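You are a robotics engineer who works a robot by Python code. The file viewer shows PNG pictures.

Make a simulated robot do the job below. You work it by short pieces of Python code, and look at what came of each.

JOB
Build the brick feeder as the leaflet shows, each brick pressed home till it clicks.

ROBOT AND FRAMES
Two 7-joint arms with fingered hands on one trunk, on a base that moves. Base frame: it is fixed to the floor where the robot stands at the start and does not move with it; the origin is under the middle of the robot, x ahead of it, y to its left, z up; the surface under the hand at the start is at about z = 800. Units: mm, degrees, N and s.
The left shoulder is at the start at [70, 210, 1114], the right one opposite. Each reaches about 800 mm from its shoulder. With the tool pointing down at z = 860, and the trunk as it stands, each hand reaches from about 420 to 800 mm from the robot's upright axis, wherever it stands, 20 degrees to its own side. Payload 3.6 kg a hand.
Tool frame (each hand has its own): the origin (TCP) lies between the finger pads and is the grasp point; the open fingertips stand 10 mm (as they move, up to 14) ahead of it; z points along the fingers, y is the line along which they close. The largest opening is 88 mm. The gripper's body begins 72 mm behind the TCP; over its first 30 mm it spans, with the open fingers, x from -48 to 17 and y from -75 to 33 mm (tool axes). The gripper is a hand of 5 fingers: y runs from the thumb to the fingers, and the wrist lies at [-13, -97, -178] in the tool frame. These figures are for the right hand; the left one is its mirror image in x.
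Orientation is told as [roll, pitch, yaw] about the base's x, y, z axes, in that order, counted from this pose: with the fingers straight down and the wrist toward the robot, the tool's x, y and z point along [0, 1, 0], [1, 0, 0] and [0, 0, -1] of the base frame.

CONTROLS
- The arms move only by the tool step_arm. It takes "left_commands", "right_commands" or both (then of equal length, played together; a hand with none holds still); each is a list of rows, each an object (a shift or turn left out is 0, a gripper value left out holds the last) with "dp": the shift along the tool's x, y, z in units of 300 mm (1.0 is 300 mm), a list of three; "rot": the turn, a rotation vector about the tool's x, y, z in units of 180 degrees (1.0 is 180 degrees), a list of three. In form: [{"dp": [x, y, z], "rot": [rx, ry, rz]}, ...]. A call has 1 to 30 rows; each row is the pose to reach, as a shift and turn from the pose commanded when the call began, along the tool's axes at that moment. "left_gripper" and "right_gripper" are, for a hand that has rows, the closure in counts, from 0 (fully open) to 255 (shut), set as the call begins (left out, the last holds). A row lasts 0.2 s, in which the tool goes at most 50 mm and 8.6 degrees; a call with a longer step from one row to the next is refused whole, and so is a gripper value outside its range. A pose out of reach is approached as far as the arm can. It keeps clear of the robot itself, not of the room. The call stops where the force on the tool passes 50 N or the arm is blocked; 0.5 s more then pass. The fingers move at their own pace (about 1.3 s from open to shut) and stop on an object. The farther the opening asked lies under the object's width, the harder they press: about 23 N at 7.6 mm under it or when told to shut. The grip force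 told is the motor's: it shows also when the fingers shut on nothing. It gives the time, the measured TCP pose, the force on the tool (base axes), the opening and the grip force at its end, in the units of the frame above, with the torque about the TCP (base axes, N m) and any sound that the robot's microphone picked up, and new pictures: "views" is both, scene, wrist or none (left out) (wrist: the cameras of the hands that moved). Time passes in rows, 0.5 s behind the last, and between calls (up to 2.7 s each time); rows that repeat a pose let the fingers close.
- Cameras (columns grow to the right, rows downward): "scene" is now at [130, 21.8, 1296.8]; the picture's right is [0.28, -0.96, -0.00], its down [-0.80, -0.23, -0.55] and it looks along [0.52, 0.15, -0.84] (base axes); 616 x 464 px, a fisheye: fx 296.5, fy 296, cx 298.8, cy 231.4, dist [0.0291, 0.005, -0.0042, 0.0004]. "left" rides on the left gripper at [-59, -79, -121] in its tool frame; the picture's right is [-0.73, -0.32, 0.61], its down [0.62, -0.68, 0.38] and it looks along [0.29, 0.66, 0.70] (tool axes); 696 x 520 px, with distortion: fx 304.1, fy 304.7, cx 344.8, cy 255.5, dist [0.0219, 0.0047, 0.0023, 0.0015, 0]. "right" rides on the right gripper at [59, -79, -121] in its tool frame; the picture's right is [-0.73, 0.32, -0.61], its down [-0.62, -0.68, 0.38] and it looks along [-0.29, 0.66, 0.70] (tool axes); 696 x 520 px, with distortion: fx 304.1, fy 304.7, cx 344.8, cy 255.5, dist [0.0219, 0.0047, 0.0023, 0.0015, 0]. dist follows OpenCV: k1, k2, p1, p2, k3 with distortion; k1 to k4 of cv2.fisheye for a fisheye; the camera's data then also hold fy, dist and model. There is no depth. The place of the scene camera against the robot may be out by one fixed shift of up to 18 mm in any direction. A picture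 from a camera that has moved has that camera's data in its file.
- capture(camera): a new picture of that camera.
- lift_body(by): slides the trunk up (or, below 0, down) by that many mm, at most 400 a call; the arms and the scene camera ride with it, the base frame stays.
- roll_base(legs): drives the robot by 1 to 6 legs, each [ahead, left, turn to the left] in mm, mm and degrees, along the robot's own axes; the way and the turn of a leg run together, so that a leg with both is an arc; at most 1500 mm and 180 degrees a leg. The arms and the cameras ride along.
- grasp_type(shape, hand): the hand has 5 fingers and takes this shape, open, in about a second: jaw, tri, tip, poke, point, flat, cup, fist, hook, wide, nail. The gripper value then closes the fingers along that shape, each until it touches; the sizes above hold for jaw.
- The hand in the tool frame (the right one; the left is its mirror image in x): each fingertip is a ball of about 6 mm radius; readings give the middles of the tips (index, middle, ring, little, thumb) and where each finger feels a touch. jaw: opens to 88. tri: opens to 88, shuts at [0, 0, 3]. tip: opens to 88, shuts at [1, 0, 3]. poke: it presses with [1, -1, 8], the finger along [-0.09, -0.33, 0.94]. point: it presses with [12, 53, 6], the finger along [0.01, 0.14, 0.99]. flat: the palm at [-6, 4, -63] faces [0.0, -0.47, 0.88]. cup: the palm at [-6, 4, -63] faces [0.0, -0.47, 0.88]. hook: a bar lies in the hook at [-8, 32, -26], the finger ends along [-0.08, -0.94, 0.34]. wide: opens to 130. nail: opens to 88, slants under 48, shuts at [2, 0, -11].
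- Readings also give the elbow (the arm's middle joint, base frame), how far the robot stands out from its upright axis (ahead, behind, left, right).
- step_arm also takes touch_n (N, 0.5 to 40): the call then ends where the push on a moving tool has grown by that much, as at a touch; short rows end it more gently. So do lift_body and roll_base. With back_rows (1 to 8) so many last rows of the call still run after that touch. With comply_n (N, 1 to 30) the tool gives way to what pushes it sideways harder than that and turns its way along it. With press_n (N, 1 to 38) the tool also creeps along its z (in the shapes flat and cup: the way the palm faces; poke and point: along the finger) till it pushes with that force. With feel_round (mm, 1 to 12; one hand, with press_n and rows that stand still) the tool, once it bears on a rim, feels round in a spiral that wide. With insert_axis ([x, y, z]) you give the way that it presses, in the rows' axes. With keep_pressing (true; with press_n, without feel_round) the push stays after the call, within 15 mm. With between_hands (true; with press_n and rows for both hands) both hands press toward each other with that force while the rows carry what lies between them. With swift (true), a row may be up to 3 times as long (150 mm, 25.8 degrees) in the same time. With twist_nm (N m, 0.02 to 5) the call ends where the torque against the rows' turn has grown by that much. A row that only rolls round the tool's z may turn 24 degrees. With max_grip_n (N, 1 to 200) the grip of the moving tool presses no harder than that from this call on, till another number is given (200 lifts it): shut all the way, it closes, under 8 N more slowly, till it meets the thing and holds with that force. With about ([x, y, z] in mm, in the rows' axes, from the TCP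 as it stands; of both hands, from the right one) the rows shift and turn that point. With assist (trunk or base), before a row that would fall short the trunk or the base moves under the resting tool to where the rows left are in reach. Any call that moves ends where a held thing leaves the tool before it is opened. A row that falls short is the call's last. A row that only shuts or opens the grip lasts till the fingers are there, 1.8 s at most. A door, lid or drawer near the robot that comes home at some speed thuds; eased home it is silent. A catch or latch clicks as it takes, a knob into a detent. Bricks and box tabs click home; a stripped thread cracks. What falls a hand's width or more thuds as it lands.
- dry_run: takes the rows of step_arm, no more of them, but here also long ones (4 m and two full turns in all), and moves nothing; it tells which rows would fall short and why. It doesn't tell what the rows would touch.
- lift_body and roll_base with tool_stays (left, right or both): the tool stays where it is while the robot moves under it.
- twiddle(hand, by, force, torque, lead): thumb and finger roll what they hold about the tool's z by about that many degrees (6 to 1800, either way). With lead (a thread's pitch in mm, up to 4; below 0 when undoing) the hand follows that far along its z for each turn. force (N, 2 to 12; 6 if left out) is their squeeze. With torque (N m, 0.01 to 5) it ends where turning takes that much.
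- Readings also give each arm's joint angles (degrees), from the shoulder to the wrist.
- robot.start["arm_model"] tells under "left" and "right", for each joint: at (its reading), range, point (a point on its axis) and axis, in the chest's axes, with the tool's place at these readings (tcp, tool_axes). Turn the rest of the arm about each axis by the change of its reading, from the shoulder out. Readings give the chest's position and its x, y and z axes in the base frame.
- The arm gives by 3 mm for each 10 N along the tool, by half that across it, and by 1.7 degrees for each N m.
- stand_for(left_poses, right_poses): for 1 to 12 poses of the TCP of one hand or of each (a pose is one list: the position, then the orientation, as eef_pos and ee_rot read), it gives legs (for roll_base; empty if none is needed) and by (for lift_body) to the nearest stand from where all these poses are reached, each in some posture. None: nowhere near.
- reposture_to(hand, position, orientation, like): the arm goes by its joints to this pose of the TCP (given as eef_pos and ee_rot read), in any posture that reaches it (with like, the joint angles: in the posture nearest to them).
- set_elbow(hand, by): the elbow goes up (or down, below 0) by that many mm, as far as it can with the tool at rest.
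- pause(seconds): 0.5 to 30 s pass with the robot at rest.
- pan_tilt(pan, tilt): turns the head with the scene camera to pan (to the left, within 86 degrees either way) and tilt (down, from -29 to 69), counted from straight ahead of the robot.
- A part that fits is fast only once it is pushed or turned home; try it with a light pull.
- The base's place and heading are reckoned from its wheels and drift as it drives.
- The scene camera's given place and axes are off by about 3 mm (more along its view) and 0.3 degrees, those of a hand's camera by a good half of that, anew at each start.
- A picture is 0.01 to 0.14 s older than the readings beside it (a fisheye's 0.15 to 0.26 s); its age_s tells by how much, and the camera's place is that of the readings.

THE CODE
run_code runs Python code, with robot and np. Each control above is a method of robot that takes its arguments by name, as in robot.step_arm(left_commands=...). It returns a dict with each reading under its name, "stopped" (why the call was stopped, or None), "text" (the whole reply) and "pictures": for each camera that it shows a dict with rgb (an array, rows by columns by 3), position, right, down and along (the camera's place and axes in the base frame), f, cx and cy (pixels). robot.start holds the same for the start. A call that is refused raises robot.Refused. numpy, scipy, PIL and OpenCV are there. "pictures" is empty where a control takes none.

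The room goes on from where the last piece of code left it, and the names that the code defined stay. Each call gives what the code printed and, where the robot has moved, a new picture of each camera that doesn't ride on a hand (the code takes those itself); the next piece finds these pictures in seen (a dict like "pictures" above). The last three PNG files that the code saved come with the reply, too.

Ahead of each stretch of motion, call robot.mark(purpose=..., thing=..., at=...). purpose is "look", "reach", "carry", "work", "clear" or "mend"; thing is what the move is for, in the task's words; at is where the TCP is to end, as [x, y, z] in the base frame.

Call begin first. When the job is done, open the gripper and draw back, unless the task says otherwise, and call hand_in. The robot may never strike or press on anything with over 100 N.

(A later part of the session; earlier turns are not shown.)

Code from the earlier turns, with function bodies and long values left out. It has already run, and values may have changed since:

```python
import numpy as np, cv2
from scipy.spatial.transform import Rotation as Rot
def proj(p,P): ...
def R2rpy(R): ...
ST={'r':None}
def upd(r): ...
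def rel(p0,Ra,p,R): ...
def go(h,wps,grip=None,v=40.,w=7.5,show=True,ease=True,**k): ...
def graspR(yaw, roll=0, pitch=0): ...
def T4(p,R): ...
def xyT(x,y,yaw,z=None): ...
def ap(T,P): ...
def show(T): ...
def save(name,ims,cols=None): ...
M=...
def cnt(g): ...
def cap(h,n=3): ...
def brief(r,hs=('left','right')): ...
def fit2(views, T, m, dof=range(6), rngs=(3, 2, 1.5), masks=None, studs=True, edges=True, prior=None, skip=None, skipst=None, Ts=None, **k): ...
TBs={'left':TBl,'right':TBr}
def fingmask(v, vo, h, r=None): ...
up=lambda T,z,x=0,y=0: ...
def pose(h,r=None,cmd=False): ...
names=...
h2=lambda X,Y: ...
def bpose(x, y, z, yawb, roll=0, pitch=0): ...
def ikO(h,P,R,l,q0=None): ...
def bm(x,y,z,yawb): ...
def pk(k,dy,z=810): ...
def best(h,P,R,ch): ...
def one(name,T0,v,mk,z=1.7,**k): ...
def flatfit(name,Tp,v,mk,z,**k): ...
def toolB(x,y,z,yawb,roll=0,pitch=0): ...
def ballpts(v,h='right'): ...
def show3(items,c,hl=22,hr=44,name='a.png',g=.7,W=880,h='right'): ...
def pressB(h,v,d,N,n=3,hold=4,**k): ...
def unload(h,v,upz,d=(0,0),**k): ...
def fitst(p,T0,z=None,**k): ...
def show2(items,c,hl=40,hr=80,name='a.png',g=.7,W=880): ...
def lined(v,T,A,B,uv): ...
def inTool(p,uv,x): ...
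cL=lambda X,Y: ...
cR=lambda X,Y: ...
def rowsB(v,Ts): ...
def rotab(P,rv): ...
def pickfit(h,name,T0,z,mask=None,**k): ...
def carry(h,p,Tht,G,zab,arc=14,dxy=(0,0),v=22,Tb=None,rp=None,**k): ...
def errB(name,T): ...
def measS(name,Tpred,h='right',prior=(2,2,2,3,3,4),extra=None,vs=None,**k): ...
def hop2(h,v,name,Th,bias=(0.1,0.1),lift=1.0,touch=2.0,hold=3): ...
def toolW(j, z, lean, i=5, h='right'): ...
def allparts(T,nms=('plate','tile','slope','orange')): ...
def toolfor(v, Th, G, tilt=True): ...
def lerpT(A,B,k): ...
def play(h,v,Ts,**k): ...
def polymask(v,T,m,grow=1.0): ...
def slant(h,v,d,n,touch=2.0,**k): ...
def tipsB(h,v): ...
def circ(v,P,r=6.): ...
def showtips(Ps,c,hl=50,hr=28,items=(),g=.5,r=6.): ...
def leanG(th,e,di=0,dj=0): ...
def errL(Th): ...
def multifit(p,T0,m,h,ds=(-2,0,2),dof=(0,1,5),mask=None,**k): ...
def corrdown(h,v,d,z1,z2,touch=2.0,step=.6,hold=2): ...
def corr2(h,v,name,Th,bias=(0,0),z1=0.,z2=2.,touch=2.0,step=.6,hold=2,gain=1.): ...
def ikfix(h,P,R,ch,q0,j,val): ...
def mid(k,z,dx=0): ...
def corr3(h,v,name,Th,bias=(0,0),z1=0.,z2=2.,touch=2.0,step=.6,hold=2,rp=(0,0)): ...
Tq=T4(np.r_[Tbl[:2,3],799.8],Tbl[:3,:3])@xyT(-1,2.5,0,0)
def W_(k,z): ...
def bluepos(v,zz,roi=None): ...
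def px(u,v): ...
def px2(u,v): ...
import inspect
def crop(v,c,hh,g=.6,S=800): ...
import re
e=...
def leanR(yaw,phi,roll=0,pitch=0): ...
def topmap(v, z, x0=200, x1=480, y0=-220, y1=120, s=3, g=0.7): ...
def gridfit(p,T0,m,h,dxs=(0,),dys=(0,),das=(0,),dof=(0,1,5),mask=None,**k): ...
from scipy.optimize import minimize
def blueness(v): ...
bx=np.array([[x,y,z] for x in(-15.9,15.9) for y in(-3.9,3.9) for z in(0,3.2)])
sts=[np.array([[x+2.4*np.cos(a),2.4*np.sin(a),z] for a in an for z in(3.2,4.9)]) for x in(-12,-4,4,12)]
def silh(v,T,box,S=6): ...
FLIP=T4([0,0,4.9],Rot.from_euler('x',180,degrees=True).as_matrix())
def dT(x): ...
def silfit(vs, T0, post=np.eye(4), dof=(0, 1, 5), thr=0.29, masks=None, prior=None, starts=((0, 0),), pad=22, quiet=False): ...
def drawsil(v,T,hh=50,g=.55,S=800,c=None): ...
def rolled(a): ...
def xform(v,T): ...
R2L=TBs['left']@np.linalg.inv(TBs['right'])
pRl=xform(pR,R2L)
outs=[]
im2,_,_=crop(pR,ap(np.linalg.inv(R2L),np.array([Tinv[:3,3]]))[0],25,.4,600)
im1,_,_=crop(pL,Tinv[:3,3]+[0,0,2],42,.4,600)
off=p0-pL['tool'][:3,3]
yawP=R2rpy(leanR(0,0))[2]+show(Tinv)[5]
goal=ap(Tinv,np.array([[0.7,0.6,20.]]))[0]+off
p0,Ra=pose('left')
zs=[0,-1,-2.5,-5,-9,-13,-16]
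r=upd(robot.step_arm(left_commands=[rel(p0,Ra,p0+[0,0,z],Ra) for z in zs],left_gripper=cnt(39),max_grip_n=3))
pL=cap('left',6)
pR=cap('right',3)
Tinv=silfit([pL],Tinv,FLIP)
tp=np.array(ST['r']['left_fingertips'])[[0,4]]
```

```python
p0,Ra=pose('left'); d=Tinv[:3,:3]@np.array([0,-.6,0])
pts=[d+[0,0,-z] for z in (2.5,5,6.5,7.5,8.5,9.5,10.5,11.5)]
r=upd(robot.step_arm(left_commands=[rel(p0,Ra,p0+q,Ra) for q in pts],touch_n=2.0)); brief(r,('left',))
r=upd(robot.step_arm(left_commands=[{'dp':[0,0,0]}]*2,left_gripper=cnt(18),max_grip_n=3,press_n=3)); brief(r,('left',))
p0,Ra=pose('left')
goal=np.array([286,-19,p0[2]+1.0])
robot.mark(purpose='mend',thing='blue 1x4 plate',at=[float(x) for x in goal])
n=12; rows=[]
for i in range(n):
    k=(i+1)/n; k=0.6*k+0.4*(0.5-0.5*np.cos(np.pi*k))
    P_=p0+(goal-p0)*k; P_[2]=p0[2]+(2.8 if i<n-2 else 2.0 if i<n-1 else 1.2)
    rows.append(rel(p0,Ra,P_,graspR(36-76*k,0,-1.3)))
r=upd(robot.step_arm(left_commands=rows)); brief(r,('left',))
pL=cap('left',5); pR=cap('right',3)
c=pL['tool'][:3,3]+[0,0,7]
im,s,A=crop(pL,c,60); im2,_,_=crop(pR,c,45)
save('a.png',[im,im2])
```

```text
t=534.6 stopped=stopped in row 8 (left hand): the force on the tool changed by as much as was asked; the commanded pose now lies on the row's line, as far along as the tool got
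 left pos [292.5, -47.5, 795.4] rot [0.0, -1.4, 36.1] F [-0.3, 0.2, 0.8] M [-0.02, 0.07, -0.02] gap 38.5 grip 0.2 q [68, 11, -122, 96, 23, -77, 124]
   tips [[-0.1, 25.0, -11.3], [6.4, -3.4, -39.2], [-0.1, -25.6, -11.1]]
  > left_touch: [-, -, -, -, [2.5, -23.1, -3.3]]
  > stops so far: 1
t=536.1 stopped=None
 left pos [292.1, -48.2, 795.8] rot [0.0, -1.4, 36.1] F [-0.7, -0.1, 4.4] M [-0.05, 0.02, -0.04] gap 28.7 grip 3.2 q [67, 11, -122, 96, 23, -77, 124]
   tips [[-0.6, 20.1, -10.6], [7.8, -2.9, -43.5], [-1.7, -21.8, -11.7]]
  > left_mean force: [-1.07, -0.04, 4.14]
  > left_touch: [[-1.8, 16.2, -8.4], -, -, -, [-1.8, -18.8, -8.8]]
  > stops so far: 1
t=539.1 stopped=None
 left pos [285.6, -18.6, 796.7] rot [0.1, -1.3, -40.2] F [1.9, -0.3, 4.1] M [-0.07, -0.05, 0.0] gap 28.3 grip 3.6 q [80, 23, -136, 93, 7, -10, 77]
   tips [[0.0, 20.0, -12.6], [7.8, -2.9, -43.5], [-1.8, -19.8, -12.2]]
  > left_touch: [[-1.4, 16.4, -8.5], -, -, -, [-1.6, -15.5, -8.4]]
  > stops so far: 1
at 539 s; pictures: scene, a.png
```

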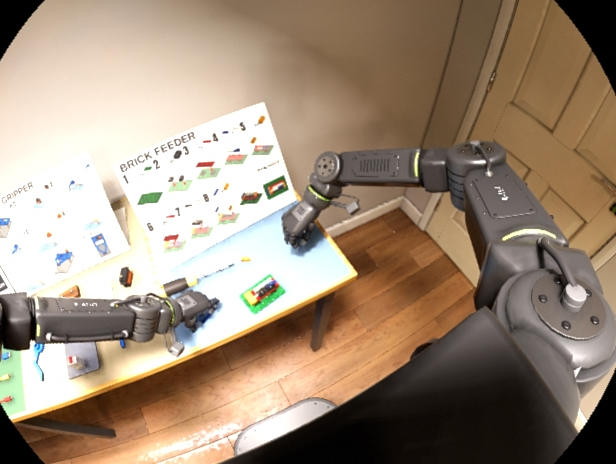

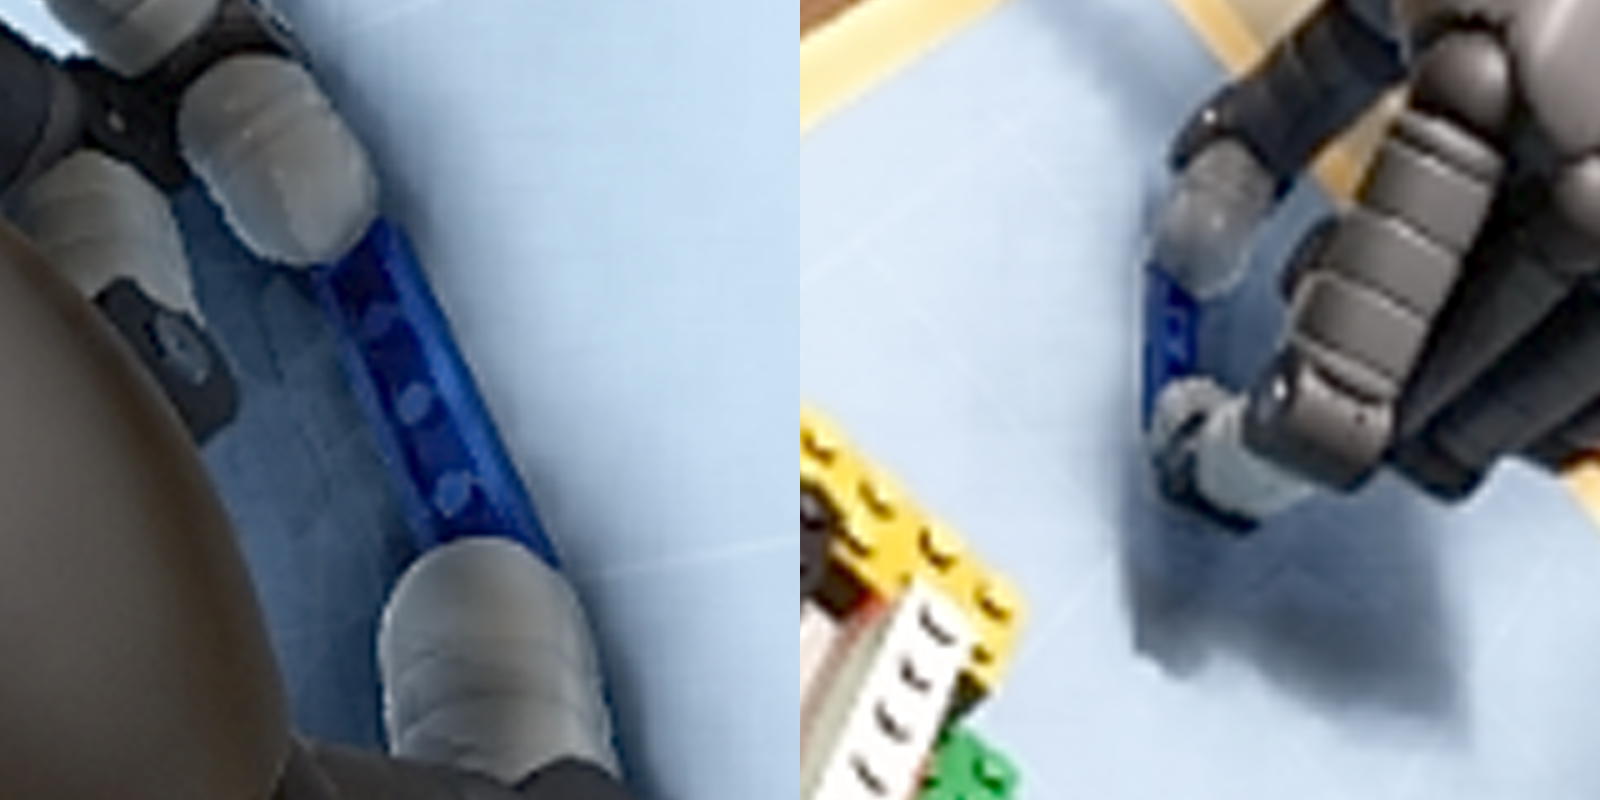

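```python
pL=cap('left',10); pR=cap('right',10); pRl=xform(pR,R2L)
tp=ap(pL['tool'],np.array(ST['r']['left_fingertips'])[[0,4]]); print(np.round(tp,1))
Tc=xyT(*tp.mean(0)[:2],-40,799.8)
def greymask(v,thr=.10):
    return cv2.dilate((blueness(v)<thr).astype(np.uint8),np.ones((3,3),np.uint8)).astype(bool)
mk=[greymask(pL,.045),greymask(pRl,.045)]
outs=[];o2=[]
for a in (180,165,150,133):
    print(a); T=silfit([pL],Tc,rolled(a),masks=mk[:1],thr=.27); outs.append(drawsil(pL,T@rolled(a),36,.6,500)); o2.append(drawsil(pRl,T@rolled(a),20,.6,500))
save('a.png',outs); save('b.png',o2)
im1,_,_=crop(pL,Tc[:3,3]+[0,0,2],36,.6,800); im2,_,_=crop(pRl,Tc[:3,3]+[0,0,2],20,.6,800); save('c.png',[im1,im2])
```

```text
[[301.1 -31.4 809.6]
 [269.6  -7.  808.2]]
180
silfit [284.19 -18.37 799.8    0.     0.   -38.32] score 794 of [1061]
165
silfit [283.5  -18.31 799.8    0.     0.   -37.84] score 770 of [1021]
150
silfit [282.81 -18.03 799.8    0.     0.   -36.85] score 700 of [938]
133
silfit [283.11 -17.73 799.8    0.     0.   -33.7 ] score 592 of [805]
at 539 s; pictures: a.png, b.png, c.png
```

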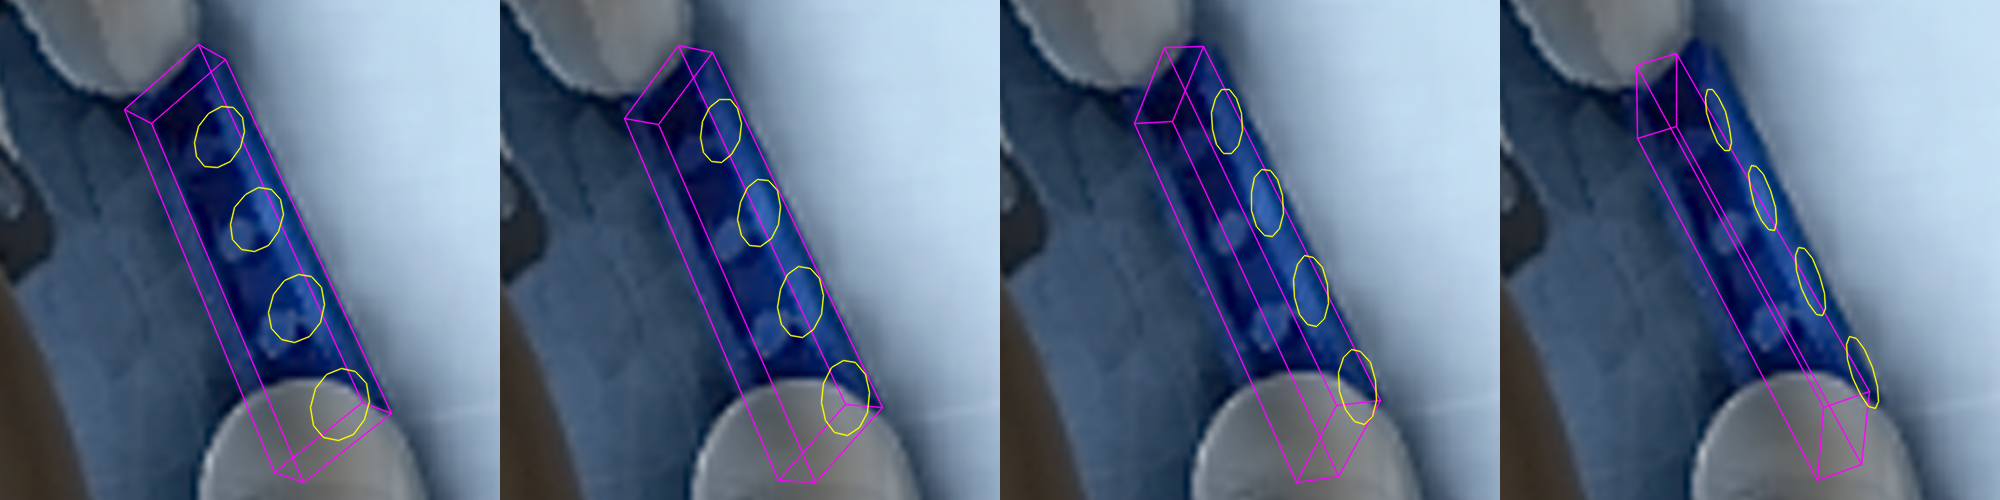

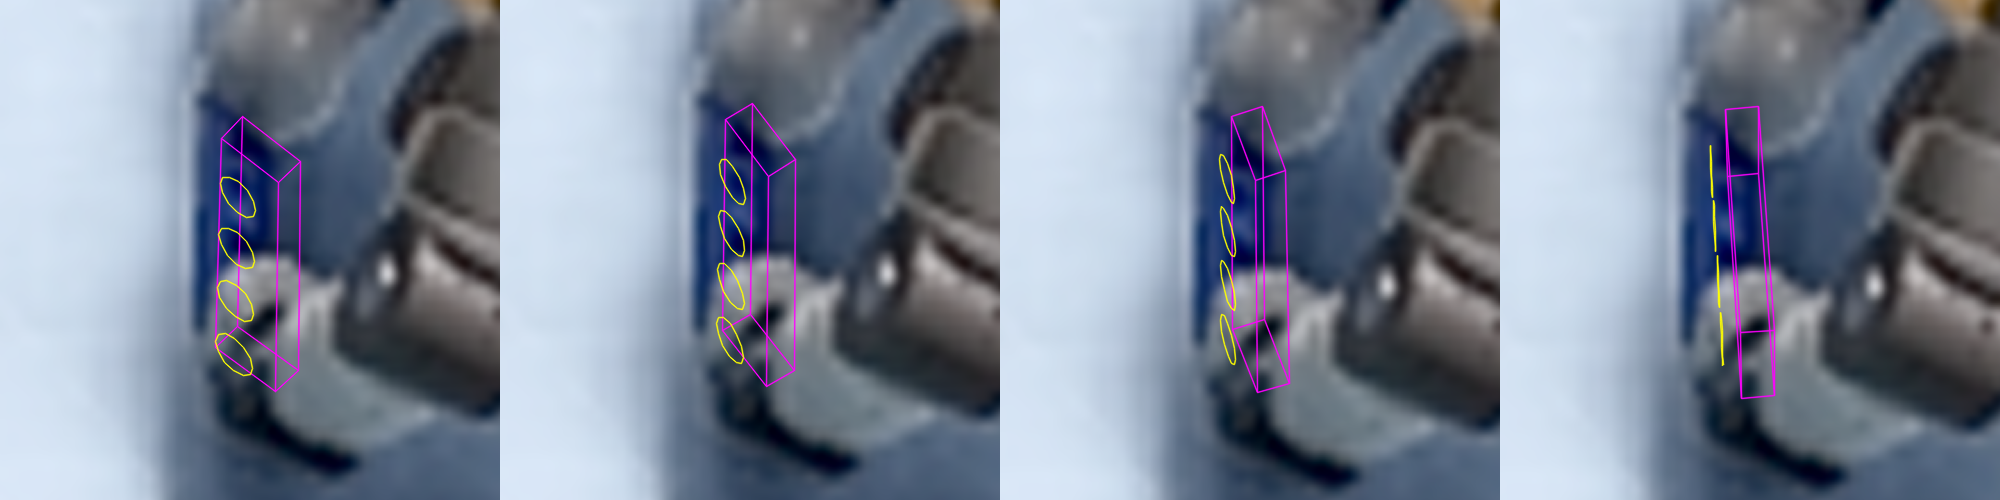

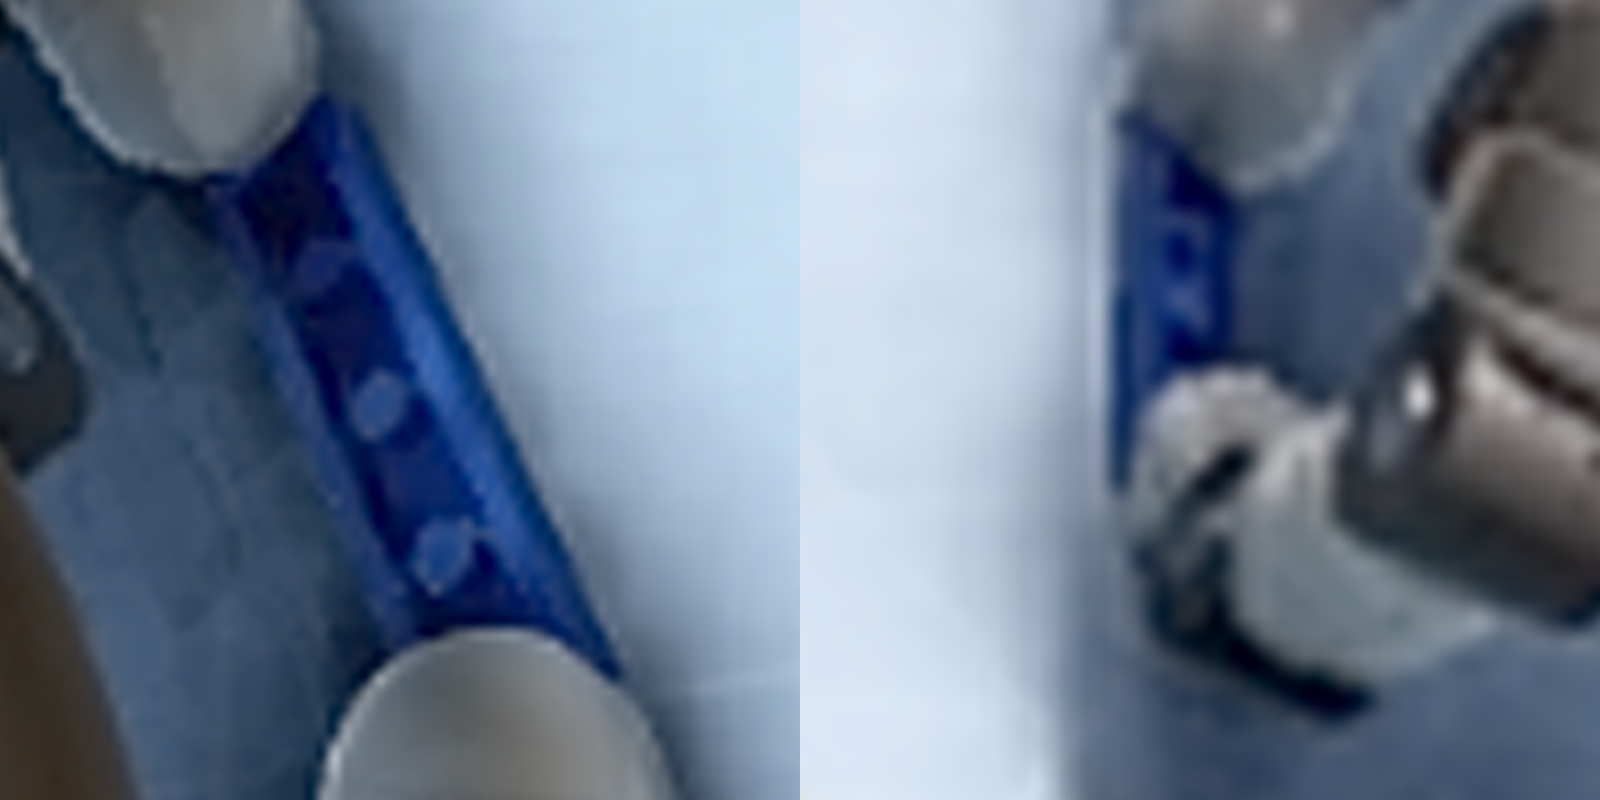

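```python
p0,Ra=pose('left')
robot.mark(purpose='mend',thing='blue 1x4 plate',at=[285.,-19.,822.])
zs=[0.5,1.5,5,12,19,25]
r=upd(robot.step_arm(left_commands=[rel(p0,Ra,p0+[0,0,z],Ra) for z in zs],left_gripper=cnt(42))); brief(r,('left',))
r=upd(robot.grasp_type(shape='tip',hand='left'))
pL=cap('left',8); pR=cap('right',8); pRl=xform(pR,R2L)
Tinv=silfit([pL],Tc,FLIP,thr=.27); print('tool in part',show(np.linalg.inv(Tinv)@pL['tool']))
TinvR=silfit([pRl],Tinv,FLIP,thr=.27)
save('a.png',[drawsil(pL,Tinv@FLIP,45),drawsil(pRl,TinvR@FLIP,30)])
brief(r,('left',)); print(pose('left')[0]-pL['tool'][:3,3])
```

```text
t=542.1 stopped=None
 left pos [285.8, -18.3, 819.6] rot [0.1, -1.3, -40.2] F [0.1, 0.7, -0.9] M [0.01, 0.0, 0.02] gap 41.7 grip 0.1 q [85, 24, -138, 97, 10, -11, 78]
   tips [[-1.2, 27.1, -10.2], [6.9, -2.6, -40.2], [0.0, -28.0, -10.7]]
  > stops so far: 1
silfit [283.32 -18.09 799.8    0.     0.   -39.15] score 864 of [916]
tool in part [  2.06   1.55  20.36 178.75  -0.15  88.76]
silfit [282.31 -18.23 799.8    0.     0.   -40.95] score 89 of [125]
t=543.0 stopped=None
 left pos [286.0, -18.4, 820.1] rot [0.1, -1.3, -40.2] F [-0.3, -0.2, -0.2] M [0.05, 0.0, -0.02] gap 77.4 grip 0.0 q [85, 24, -138, 97, 10, -11, 78]
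   tips [[-1.0, 48.0, 2.3], [6.9, -2.6, -40.2], [-1.1, -50.0, 1.7]]
  > stops so far: 1
[ 0.11 -0.21 -0.06]
at 543 s; pictures: scene, a.png
```

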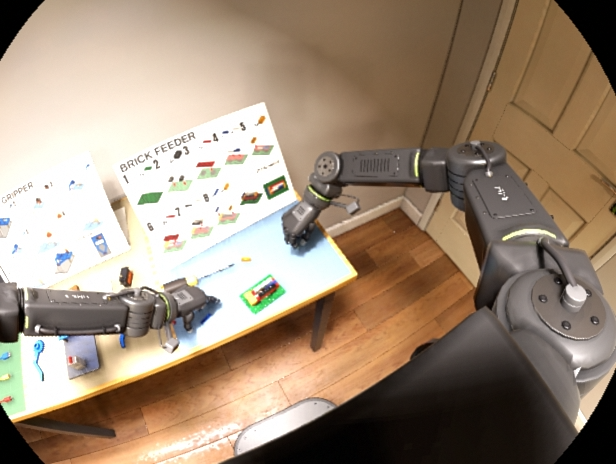

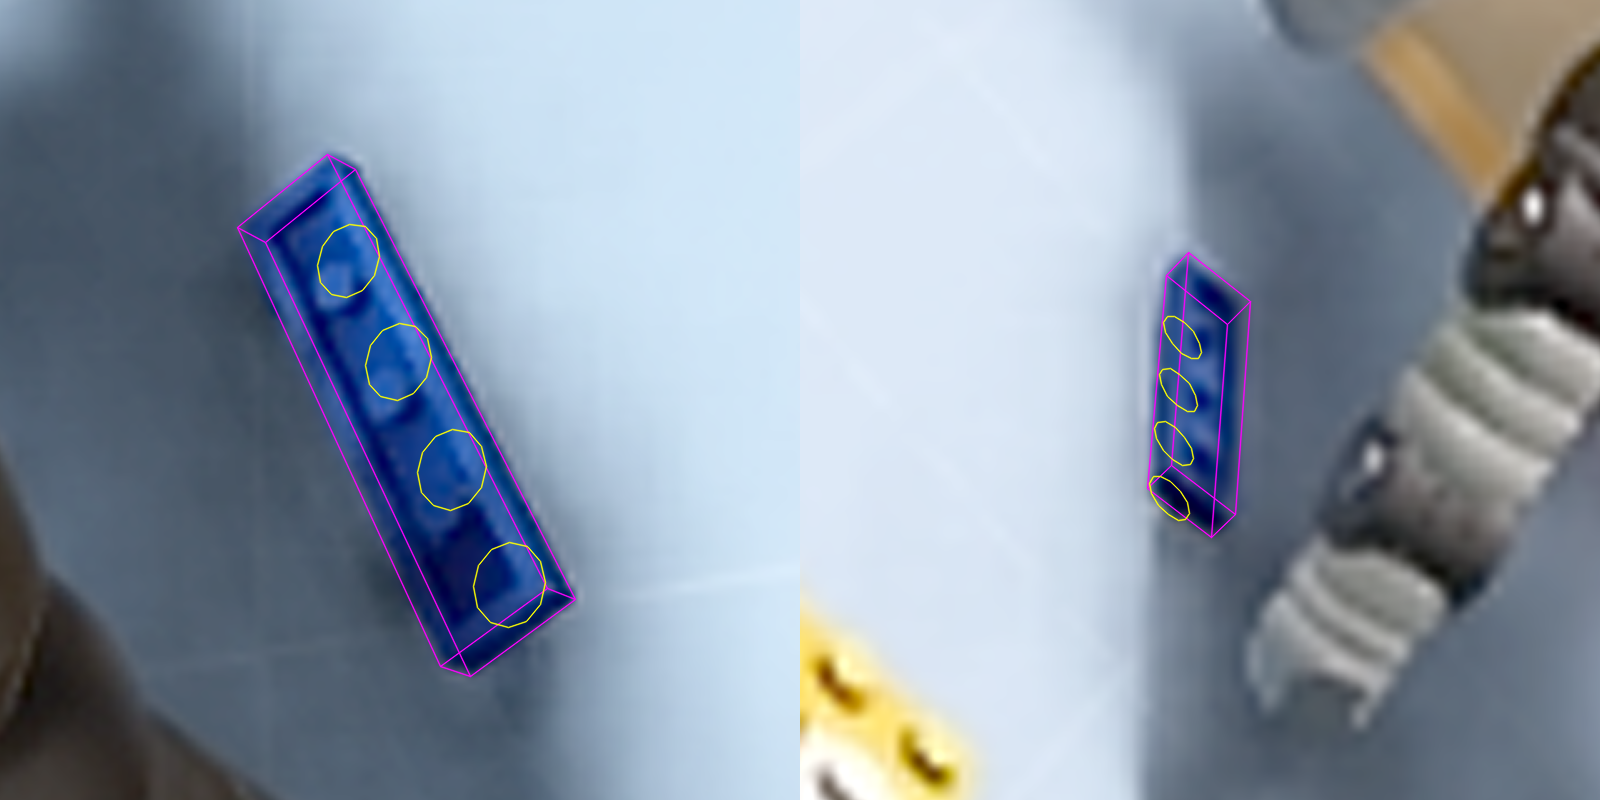

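```python
PM=np.array([-0.3,-0.8,3.0])
def pinchT(Pm,yaw,phi,pm=PM,roll=0,pitch=0):
    R=leanR(yaw,phi,roll,pitch); return T4(np.array(Pm)-R@pm,R)
def rowsW(Ts,h='left',cmd=False):
    p0,Ra=pose(h,cmd=cmd); return [rel(p0,Ra,T[:3,3],T[:3,:3]) for T in Ts]
def ease(k,a=.5): return (1-a)*k+a*(0.5-0.5*np.cos(np.pi*k))
yawP=show(Tinv)[5]
p0,Ra=pose('left'); Pm0=p0+Ra@PM; Pm1=ap(Tinv,np.array([[0,-1.5,15.]]))[0]
n=11; Ts_=[pinchT(Pm0+(Pm1-Pm0)*ease((i+1)/n),yawP,-70*ease((i+1)/n)) for i in range(n)]
rows=rowsW(Ts_)
print(robot.dry_run(left_commands=rows)['text'][:600])
robot.mark(purpose='mend',thing='blue 1x4 plate',at=[float(x) for x in pinchT(ap(Tinv,np.array([[0,-1.5,6.]]))[0],yawP,-70)[:3,3]])
r=upd(robot.step_arm(left_commands=rows,left_gripper=cnt(40))); brief(r,('left',))
pL=cap('left',8); pR=cap('right',8); pRl=xform(pR,R2L)
def tipsW(v,h='left'): return ap(v['tool'],np.array(ST['r'][h+'_fingertips'])[[0,4]])
print(np.round(ap(np.linalg.inv(Tinv),tipsW(pL)),1))
def drawtips(im,v,c,hh,Ps,S=800,r_=6.):
    cc=np.round(proj(v,np.array(c,float)).ravel()).astype(int); s=S/(2*hh); t=np.array([S/2-s*cc[0],S/2-s*cc[1]])
    for P_ in Ps: cv2.polylines(im,[np.round(proj(v,circ(v,np.array(P_,float),r_))*s+t).astype(np.int32)],True,(0,255,0),1,cv2.LINE_AA)
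    return im
def both2(T,hl=60,hr=35,Tr=None):
    c=ap(T,np.array([[0,0,2.]]))[0]; Tr=T if Tr is None else Tr
    save('a.png',[drawtips(drawsil(pL,T,hl,c=c),pL,c,hl,tipsW(pL)),drawtips(drawsil(pRl,Tr,hr,c=c),pRl,c,hr,tipsW(pL))])
both2(Tinv@FLIP,Tr=TinvR@FLIP)
```

```text
every row is in reach
left fingertips at the last pose, as now bent (base frame): [[320.0, -51.0, 815.0], [257.0, -47.0, 836.0], [253.0, -47.0, 852.0], [252.0, -47.0, 863.0], [243.0, 10.0, 815.0]]
t=545.8 stopped=None
 left pos [281.4, -21.6, 815.8] rot [69.8, 0.1, -39.0] F [0.1, -0.3, -0.1] M [0.01, 0.02, -0.01] gap 40.1 grip 0.1 q [46, 21, -117, 96, -41, -80, 39]
   tips [[0.5, 26.4, 2.4], [6.9, -2.6, -40.2], [0.2, -26.5, 2.8]]
  > stops so far: 1
[[ 27.3  -1.1  19. ]
 [-25.6  -1.   18.6]]
at 546 s; pictures: scene, a.png
```

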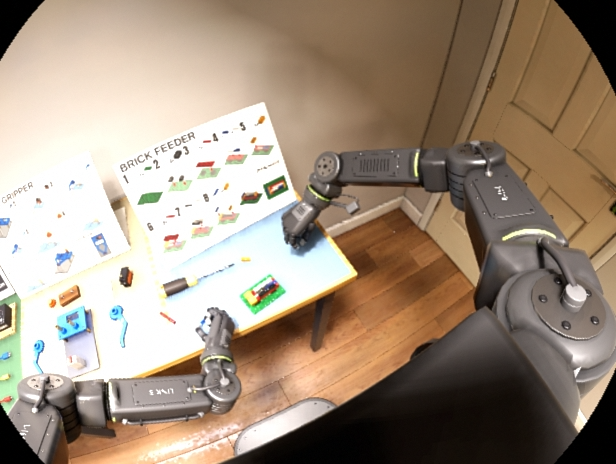

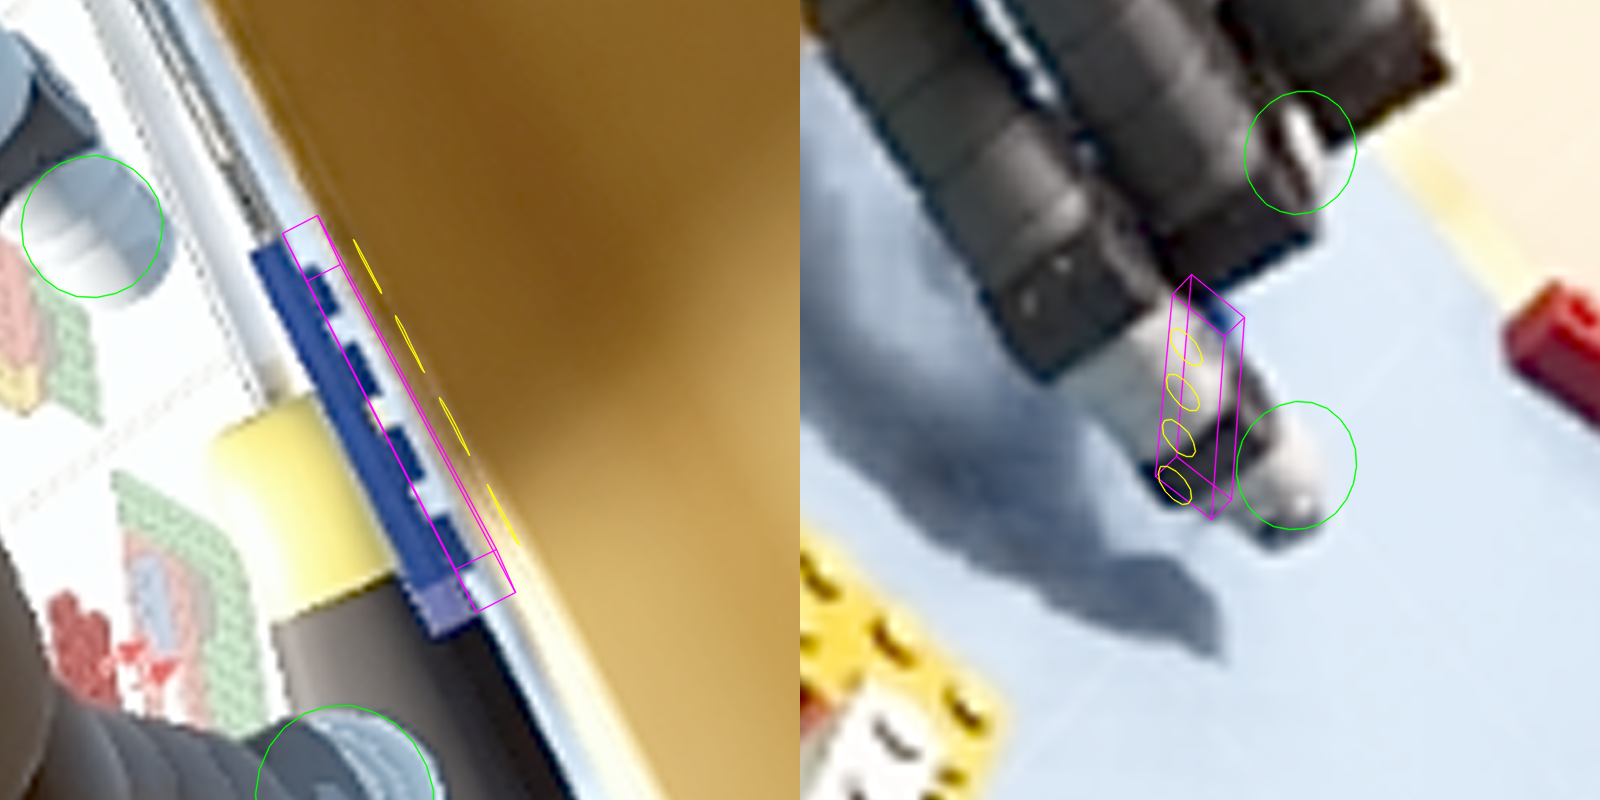

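```python
print('off',pose('left')[0]-pL['tool'][:3,3], show(pL['tool']), pL['position'], ST['r']['left_elbow'])
b=blueness(pL); im,s,A=crop(pL,Tinv[:3,3]+[0,0,5],50,.8); bb=cv2.warpAffine(np.clip(b*500,0,255).astype(np.uint8),A,(800,800),flags=cv2.INTER_CUBIC)
Tq,e=fit2([pL],up(Tinv,3.5)@FLIP,M['blue'],dof=(0,1,2,4),rngs=(4,3,2,1.5),masks=[fingmask(pL,pL,'left')])
Tq=Tq@np.linalg.inv(FLIP); print(show(Tq),e, np.round(ap(np.linalg.inv(Tq),tipsW(pL)),1))
Tq2=silfit([pL],up(Tinv,3.5),FLIP,dof=(0,1,2,4),thr=.2); print(np.round(ap(np.linalg.inv(Tq2),tipsW(pL)),1))
save('a.png',[drawsil(pL,Tq@FLIP,45,.8),drawsil(pL,Tq2@FLIP,45,.8)]); save('b.png',[np.dstack([bb]*3)])
```

```text
off [-0.36 -0.13 -3.35] [ 281.76  -21.47  819.15 -179.83  -69.89   50.89] [136.14 -75.95 805.42] [18.7, 146.2, 1049.8]
Traceback (most recent call last):
  File "code333", line 3, in <module>
    Tq,e=fit2([pL],up(Tinv,3.5)@FLIP,M['blue'],dof=(0,1,2,4),rngs=(4,3,2,1.5),masks=[fingmask(pL,pL,'left')])
                   ~~^^^^^^^^^^
  File "code65", line 10, in <lambda>
    up=lambda T,z,x=0,y=0:dT(T,np.array([x,y,z,0,0,0.]))
                          ~~^^^^^^^^^^^^^^^^^^^^^^^^^^^^
TypeError: dT() takes 1 positional argument but 2 were given
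at 546 s; pictures: none, as the robot has not moved
```

```python
import linecache
found=False
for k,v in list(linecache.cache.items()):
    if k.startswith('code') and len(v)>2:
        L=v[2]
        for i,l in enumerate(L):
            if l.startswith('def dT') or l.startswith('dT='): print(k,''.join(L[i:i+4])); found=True
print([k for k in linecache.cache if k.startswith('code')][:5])
import dis
c=fit2.__code__; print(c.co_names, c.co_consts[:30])
for n,f in list(globals().items()):
    if hasattr(f,'__code__') and getattr(f.__code__,'co_filename','').startswith('code'):
        def names(c): return set(c.co_names).union(*[names(x) for x in c.co_consts if hasattr(x,'co_names')])
        if 'dT' in names(f.__code__): print('uses dT',n)
```

```text
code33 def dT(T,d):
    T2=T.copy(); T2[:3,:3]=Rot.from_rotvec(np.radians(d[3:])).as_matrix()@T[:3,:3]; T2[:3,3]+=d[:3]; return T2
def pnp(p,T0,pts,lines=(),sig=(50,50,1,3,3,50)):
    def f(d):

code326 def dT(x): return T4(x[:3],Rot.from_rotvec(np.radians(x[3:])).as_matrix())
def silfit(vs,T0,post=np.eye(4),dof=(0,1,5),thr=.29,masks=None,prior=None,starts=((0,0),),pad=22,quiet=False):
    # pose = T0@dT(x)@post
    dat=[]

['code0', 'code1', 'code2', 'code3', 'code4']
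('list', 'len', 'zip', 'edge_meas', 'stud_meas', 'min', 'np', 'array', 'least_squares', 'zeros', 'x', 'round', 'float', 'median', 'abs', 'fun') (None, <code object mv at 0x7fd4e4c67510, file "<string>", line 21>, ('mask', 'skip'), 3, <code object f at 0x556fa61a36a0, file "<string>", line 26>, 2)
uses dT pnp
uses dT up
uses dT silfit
at 546 s; pictures: none, as the robot has not moved
```

```python
src=inspect.getsource(silfit).replace('dT(x)','dTl(x)')
def dTl(x): return T4(x[:3],Rot.from_rotvec(np.radians(x[3:])).as_matrix())
exec(src)
def dT(T,d):
    T2=T.copy(); T2[:3,:3]=Rot.from_rotvec(np.radians(d[3:])).as_matrix()@T[:3,:3]; T2[:3,3]+=d[:3]; return T2
# check that no other recent name of mine shadows an old helper
old=set()
for k,v in linecache.cache.items():
    if k.startswith('code') and int(k[4:])<314:
        for l in v[2]:
            m_=re.match(r'def (\w+)|(\w+)=lambda',l)
            if m_: old.add(m_.group(1) or m_.group(2))
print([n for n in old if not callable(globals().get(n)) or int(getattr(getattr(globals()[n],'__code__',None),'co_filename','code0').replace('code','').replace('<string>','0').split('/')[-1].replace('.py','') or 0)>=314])
Tq,e=fit2([pL],up(Tinv,3.5)@FLIP,M['blue'],dof=(0,1,2),rngs=(4,3,2,1.5),masks=[fingmask(pL,pL,'left')])
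Tq=Tq@np.linalg.inv(FLIP); print(show(Tq),e, np.round(ap(np.linalg.inv(Tq),tipsW(pL)),1))
Tq2=silfit([pL],up(Tinv,3.5),FLIP,dof=(0,1,2,4),thr=.2); print(np.round(ap(np.linalg.inv(Tq2),tipsW(pL)),1))
save('a.png',[drawsil(pL,Tq@FLIP,45,.8),drawsil(pL,Tq2@FLIP,45,.8)]); save('b.png',[np.dstack([bb]*3)])
```

```text
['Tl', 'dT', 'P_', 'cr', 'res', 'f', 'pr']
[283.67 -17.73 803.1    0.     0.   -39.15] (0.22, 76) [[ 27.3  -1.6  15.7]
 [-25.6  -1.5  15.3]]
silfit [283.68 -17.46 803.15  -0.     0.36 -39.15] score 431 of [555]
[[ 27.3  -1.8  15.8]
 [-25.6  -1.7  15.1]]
at 546 s; pictures: a.png, b.png
```

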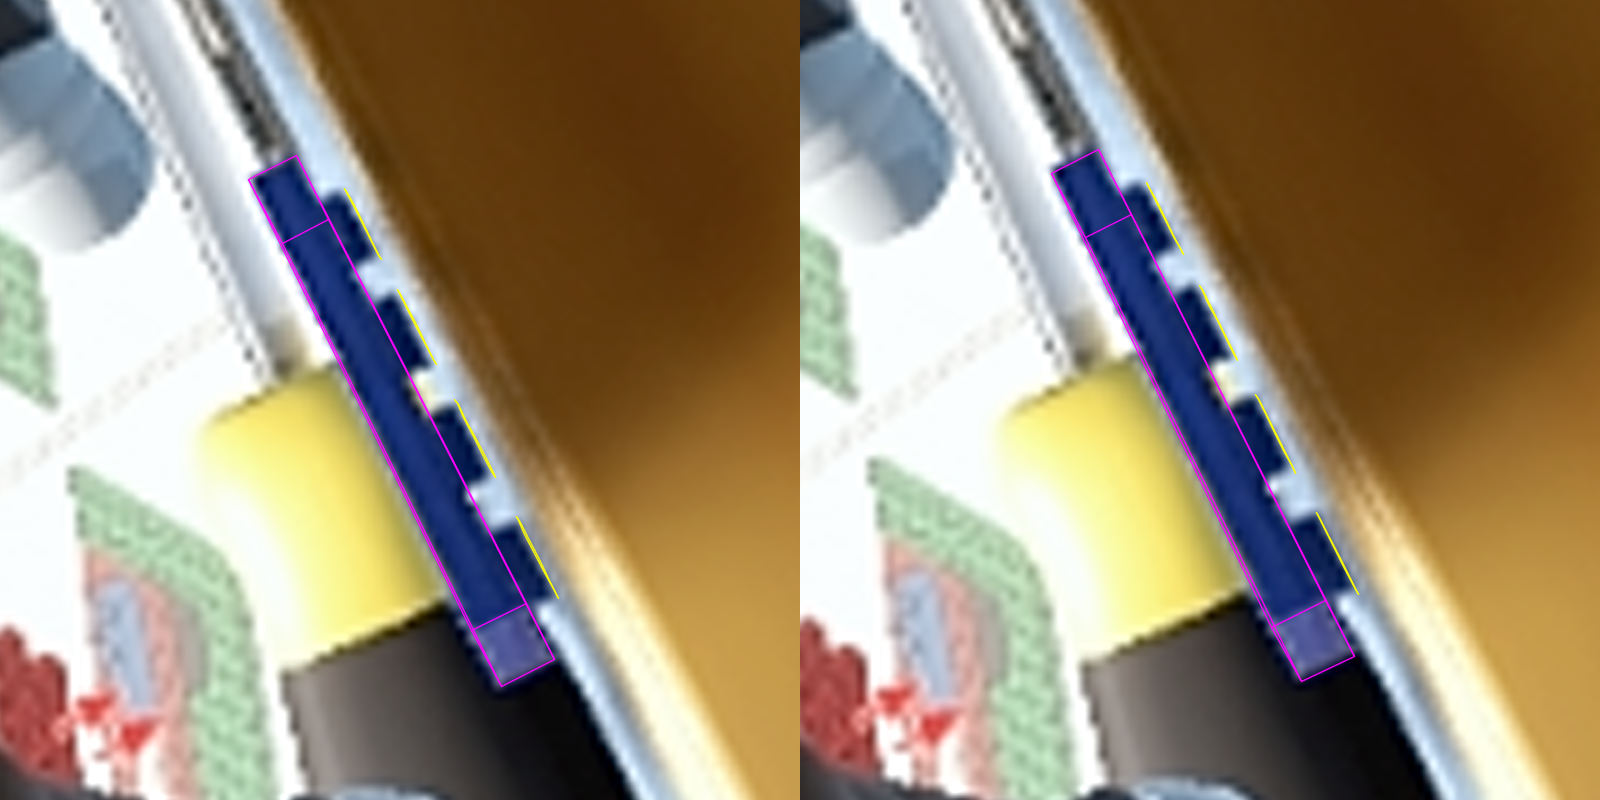

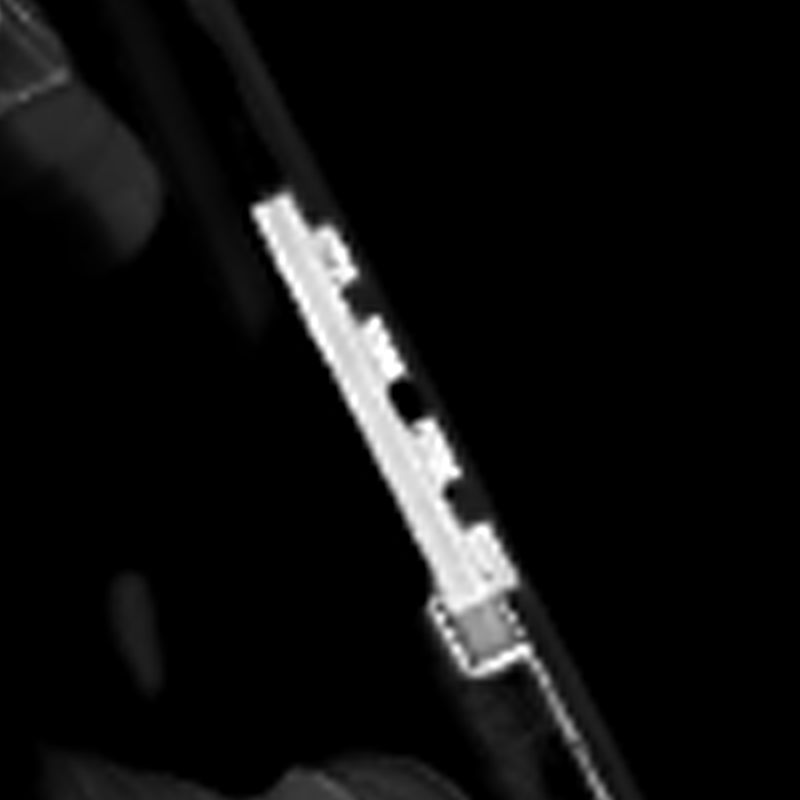

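```python
for n_,f_ in list(globals().items()):
    if hasattr(f_,'__code__') and getattr(f_.__code__,'co_filename','') .startswith(('code','<string>')):
        if {'pr','P_','Tl','cr'}&names(f_.__code__): print('uses',n_,{'pr','P_','Tl','cr'}&names(f_.__code__))
p0,Ra=pose('left'); d=Tinv[:3,:3]@np.array([-0.3,-1.0,0])
pts=[d+[0,0,-z] for z in (2.5,5,6.5,7.5,8.5,9.5,10.5,11.5,12.5)]
r=upd(robot.step_arm(left_commands=[rel(p0,Ra,p0+q,Ra) for q in pts],touch_n=2.0)); brief(r,('left',))
pL=cap('left',4); pR=cap('right',6); pRl=xform(pR,R2L)
p0,Ra=pose('left'); print('by reading',np.round(ap(np.linalg.inv(Tinv)@T4(p0,Ra),np.array(r['left_fingertips'])[[0,4]]),1)); print('by cam',np.round(ap(np.linalg.inv(Tq),tipsW(pL)),1))
save('a.png',[crop(pL,Tq[:3,3]+[0,0,4],70,.8)[0],crop(pRl,Tinv[:3,3],60,.8)[0]])
```

```text
uses chain {'pr'}
t=548.1 stopped=stopped in row 9 (left hand): the force on the tool changed by as much as was asked; the commanded pose now lies on the row's line, as far along as the tool got
 left pos [279.7, -23.0, 805.6] rot [69.8, 0.1, -39.0] F [0.3, 0.6, 0.6] M [0.0, -0.01, -0.01] gap 40.3 grip 0.1 q [36, 24, -105, 94, -48, -73, 34]
   tips [[0.5, 26.4, 2.4], [6.9, -2.6, -40.2], [-0.2, -27.7, 2.6]]
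  > left_touch: [[-5.0, 26.2, 5.3], -, -, -, [-4.9, -26.7, 5.2]]
  > stops so far: 1
by reading [[ 26.7  -3.6   5.4]
 [-27.4  -3.8   4.8]]
by cam [[ 26.9  -3.4   4.3]
 [-27.2  -3.6   3.7]]
at 548 s; pictures: scene, a.png
```

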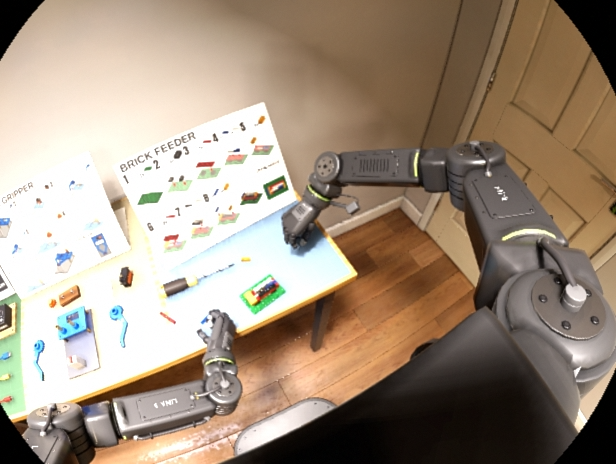

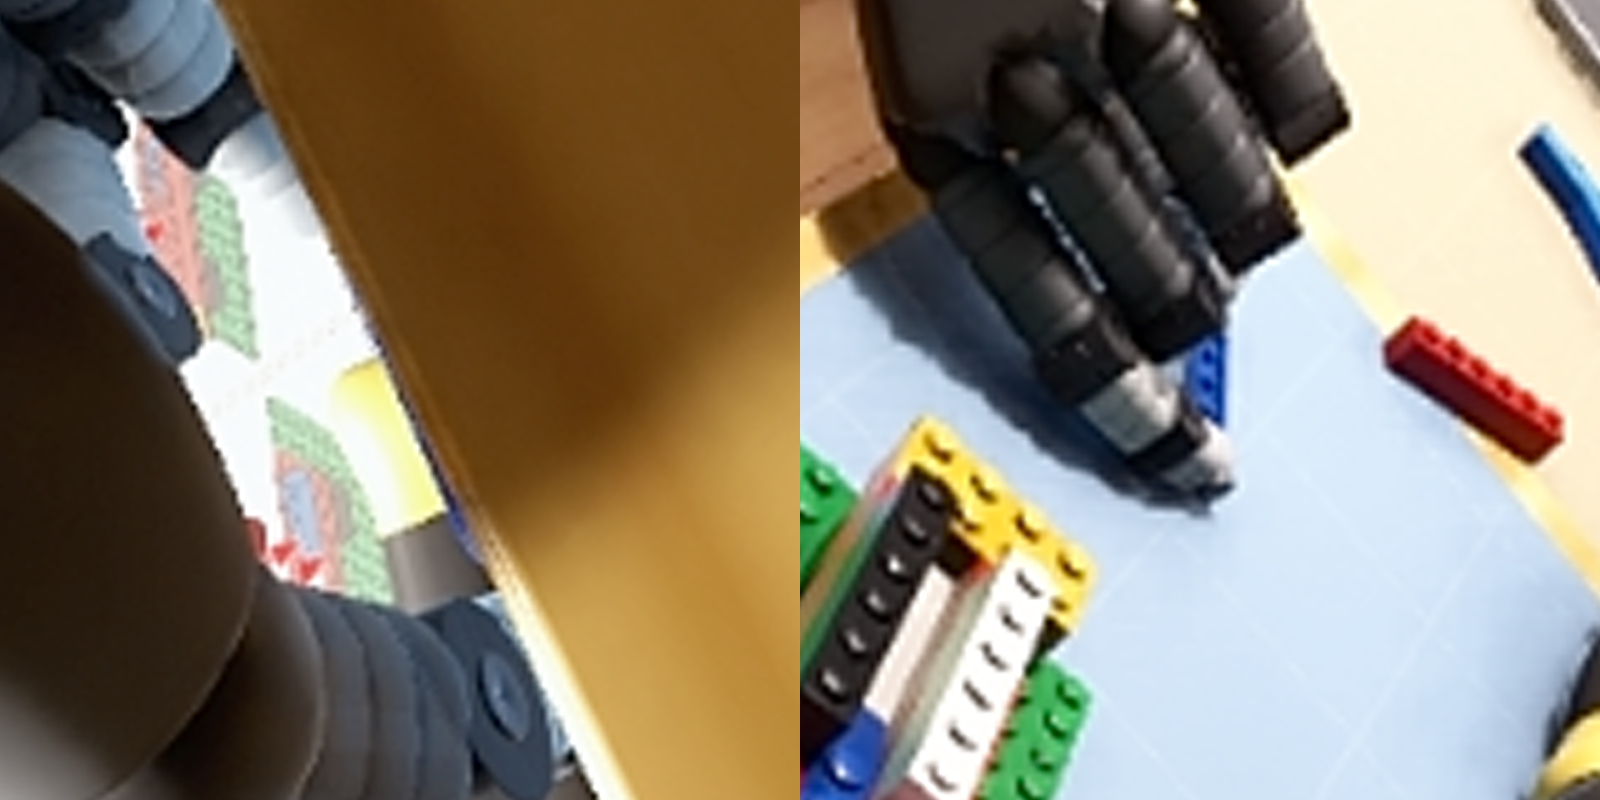

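```python
p0,Ra=pose('left'); d=Tinv[:3,:3]@np.array([0,1.0,-0.3])
r=upd(robot.step_arm(left_commands=[rel(p0,Ra,p0+d,Ra)]*2)); 
r=upd(robot.step_arm(left_commands=[{'dp':[0,0,0]}],left_gripper=cnt(18),max_grip_n=3)); brief(r,('left',))
p0,Ra=pose('left'); Pm0=p0+Ra@PM; print(np.round(ap(np.linalg.inv(Tinv),np.array([Pm0])),1))
if r['left_finger_gap']>24:
    n=11; Ts_=[]
    for i in range(n):
        k=(i+1)/n; Pm=Pm0.copy(); Pm[2]=799.8+[8,9.5,10,10,10,10,10,10,10,9.5,8.8][i]
        Ts_.append(pinchT(Pm,yawP,-70+89*k))
    robot.mark(purpose='mend',thing='blue 1x4 plate',at=[float(x) for x in Ts_[-1][:3,3]])
    r=upd(robot.step_arm(left_commands=rowsW(Ts_))); brief(r,('left',))
pL=cap('left',5); pR=cap('right',5); pRl=xform(pR,R2L)
c=tipsW(pL).mean(0)
save('a.png',[crop(pL,c,55,.7)[0],crop(pRl,c,35,.7)[0]])
```

```text
t=549.6 stopped=None
 left pos [280.7, -21.0, 805.4] rot [69.8, 0.1, -39.0] F [-0.7, 0.2, 2.2] M [0.02, -0.02, -0.01] gap 32.1 grip 3.1 q [35, 24, -104, 94, -49, -72, 33]
   tips [[-0.7, 20.8, 2.8], [7.0, -2.9, -42.2], [1.6, -21.4, 2.0]]
  > left_mean force: [-0.12, -0.26, 1.93]
  > left_touch: [[-2.5, 18.2, 4.2], -, -, -, [-0.7, -16.4, 2.4]]
  > stops so far: 1
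[[-1.  -1.2  4.3]]
t=552.5 stopped=None
 left pos [285.3, -16.7, 812.7] rot [-18.6, -0.1, -39.0] F [0.4, 1.0, 3.1] M [0.08, 0.05, -0.05] gap 23.2 grip 3.4 q [63, 32, -105, 83, 110, -28, -31]
   tips [[0.1, 17.2, 2.4], [6.9, -2.7, -45.3], [1.3, -17.3, 2.2]]
  > left_touch: [[0.6, 12.0, 4.4], -, -, -, [2.3, -18.7, 9.4]]
  > stops so far: 1
at 552 s; pictures: scene, a.png
```

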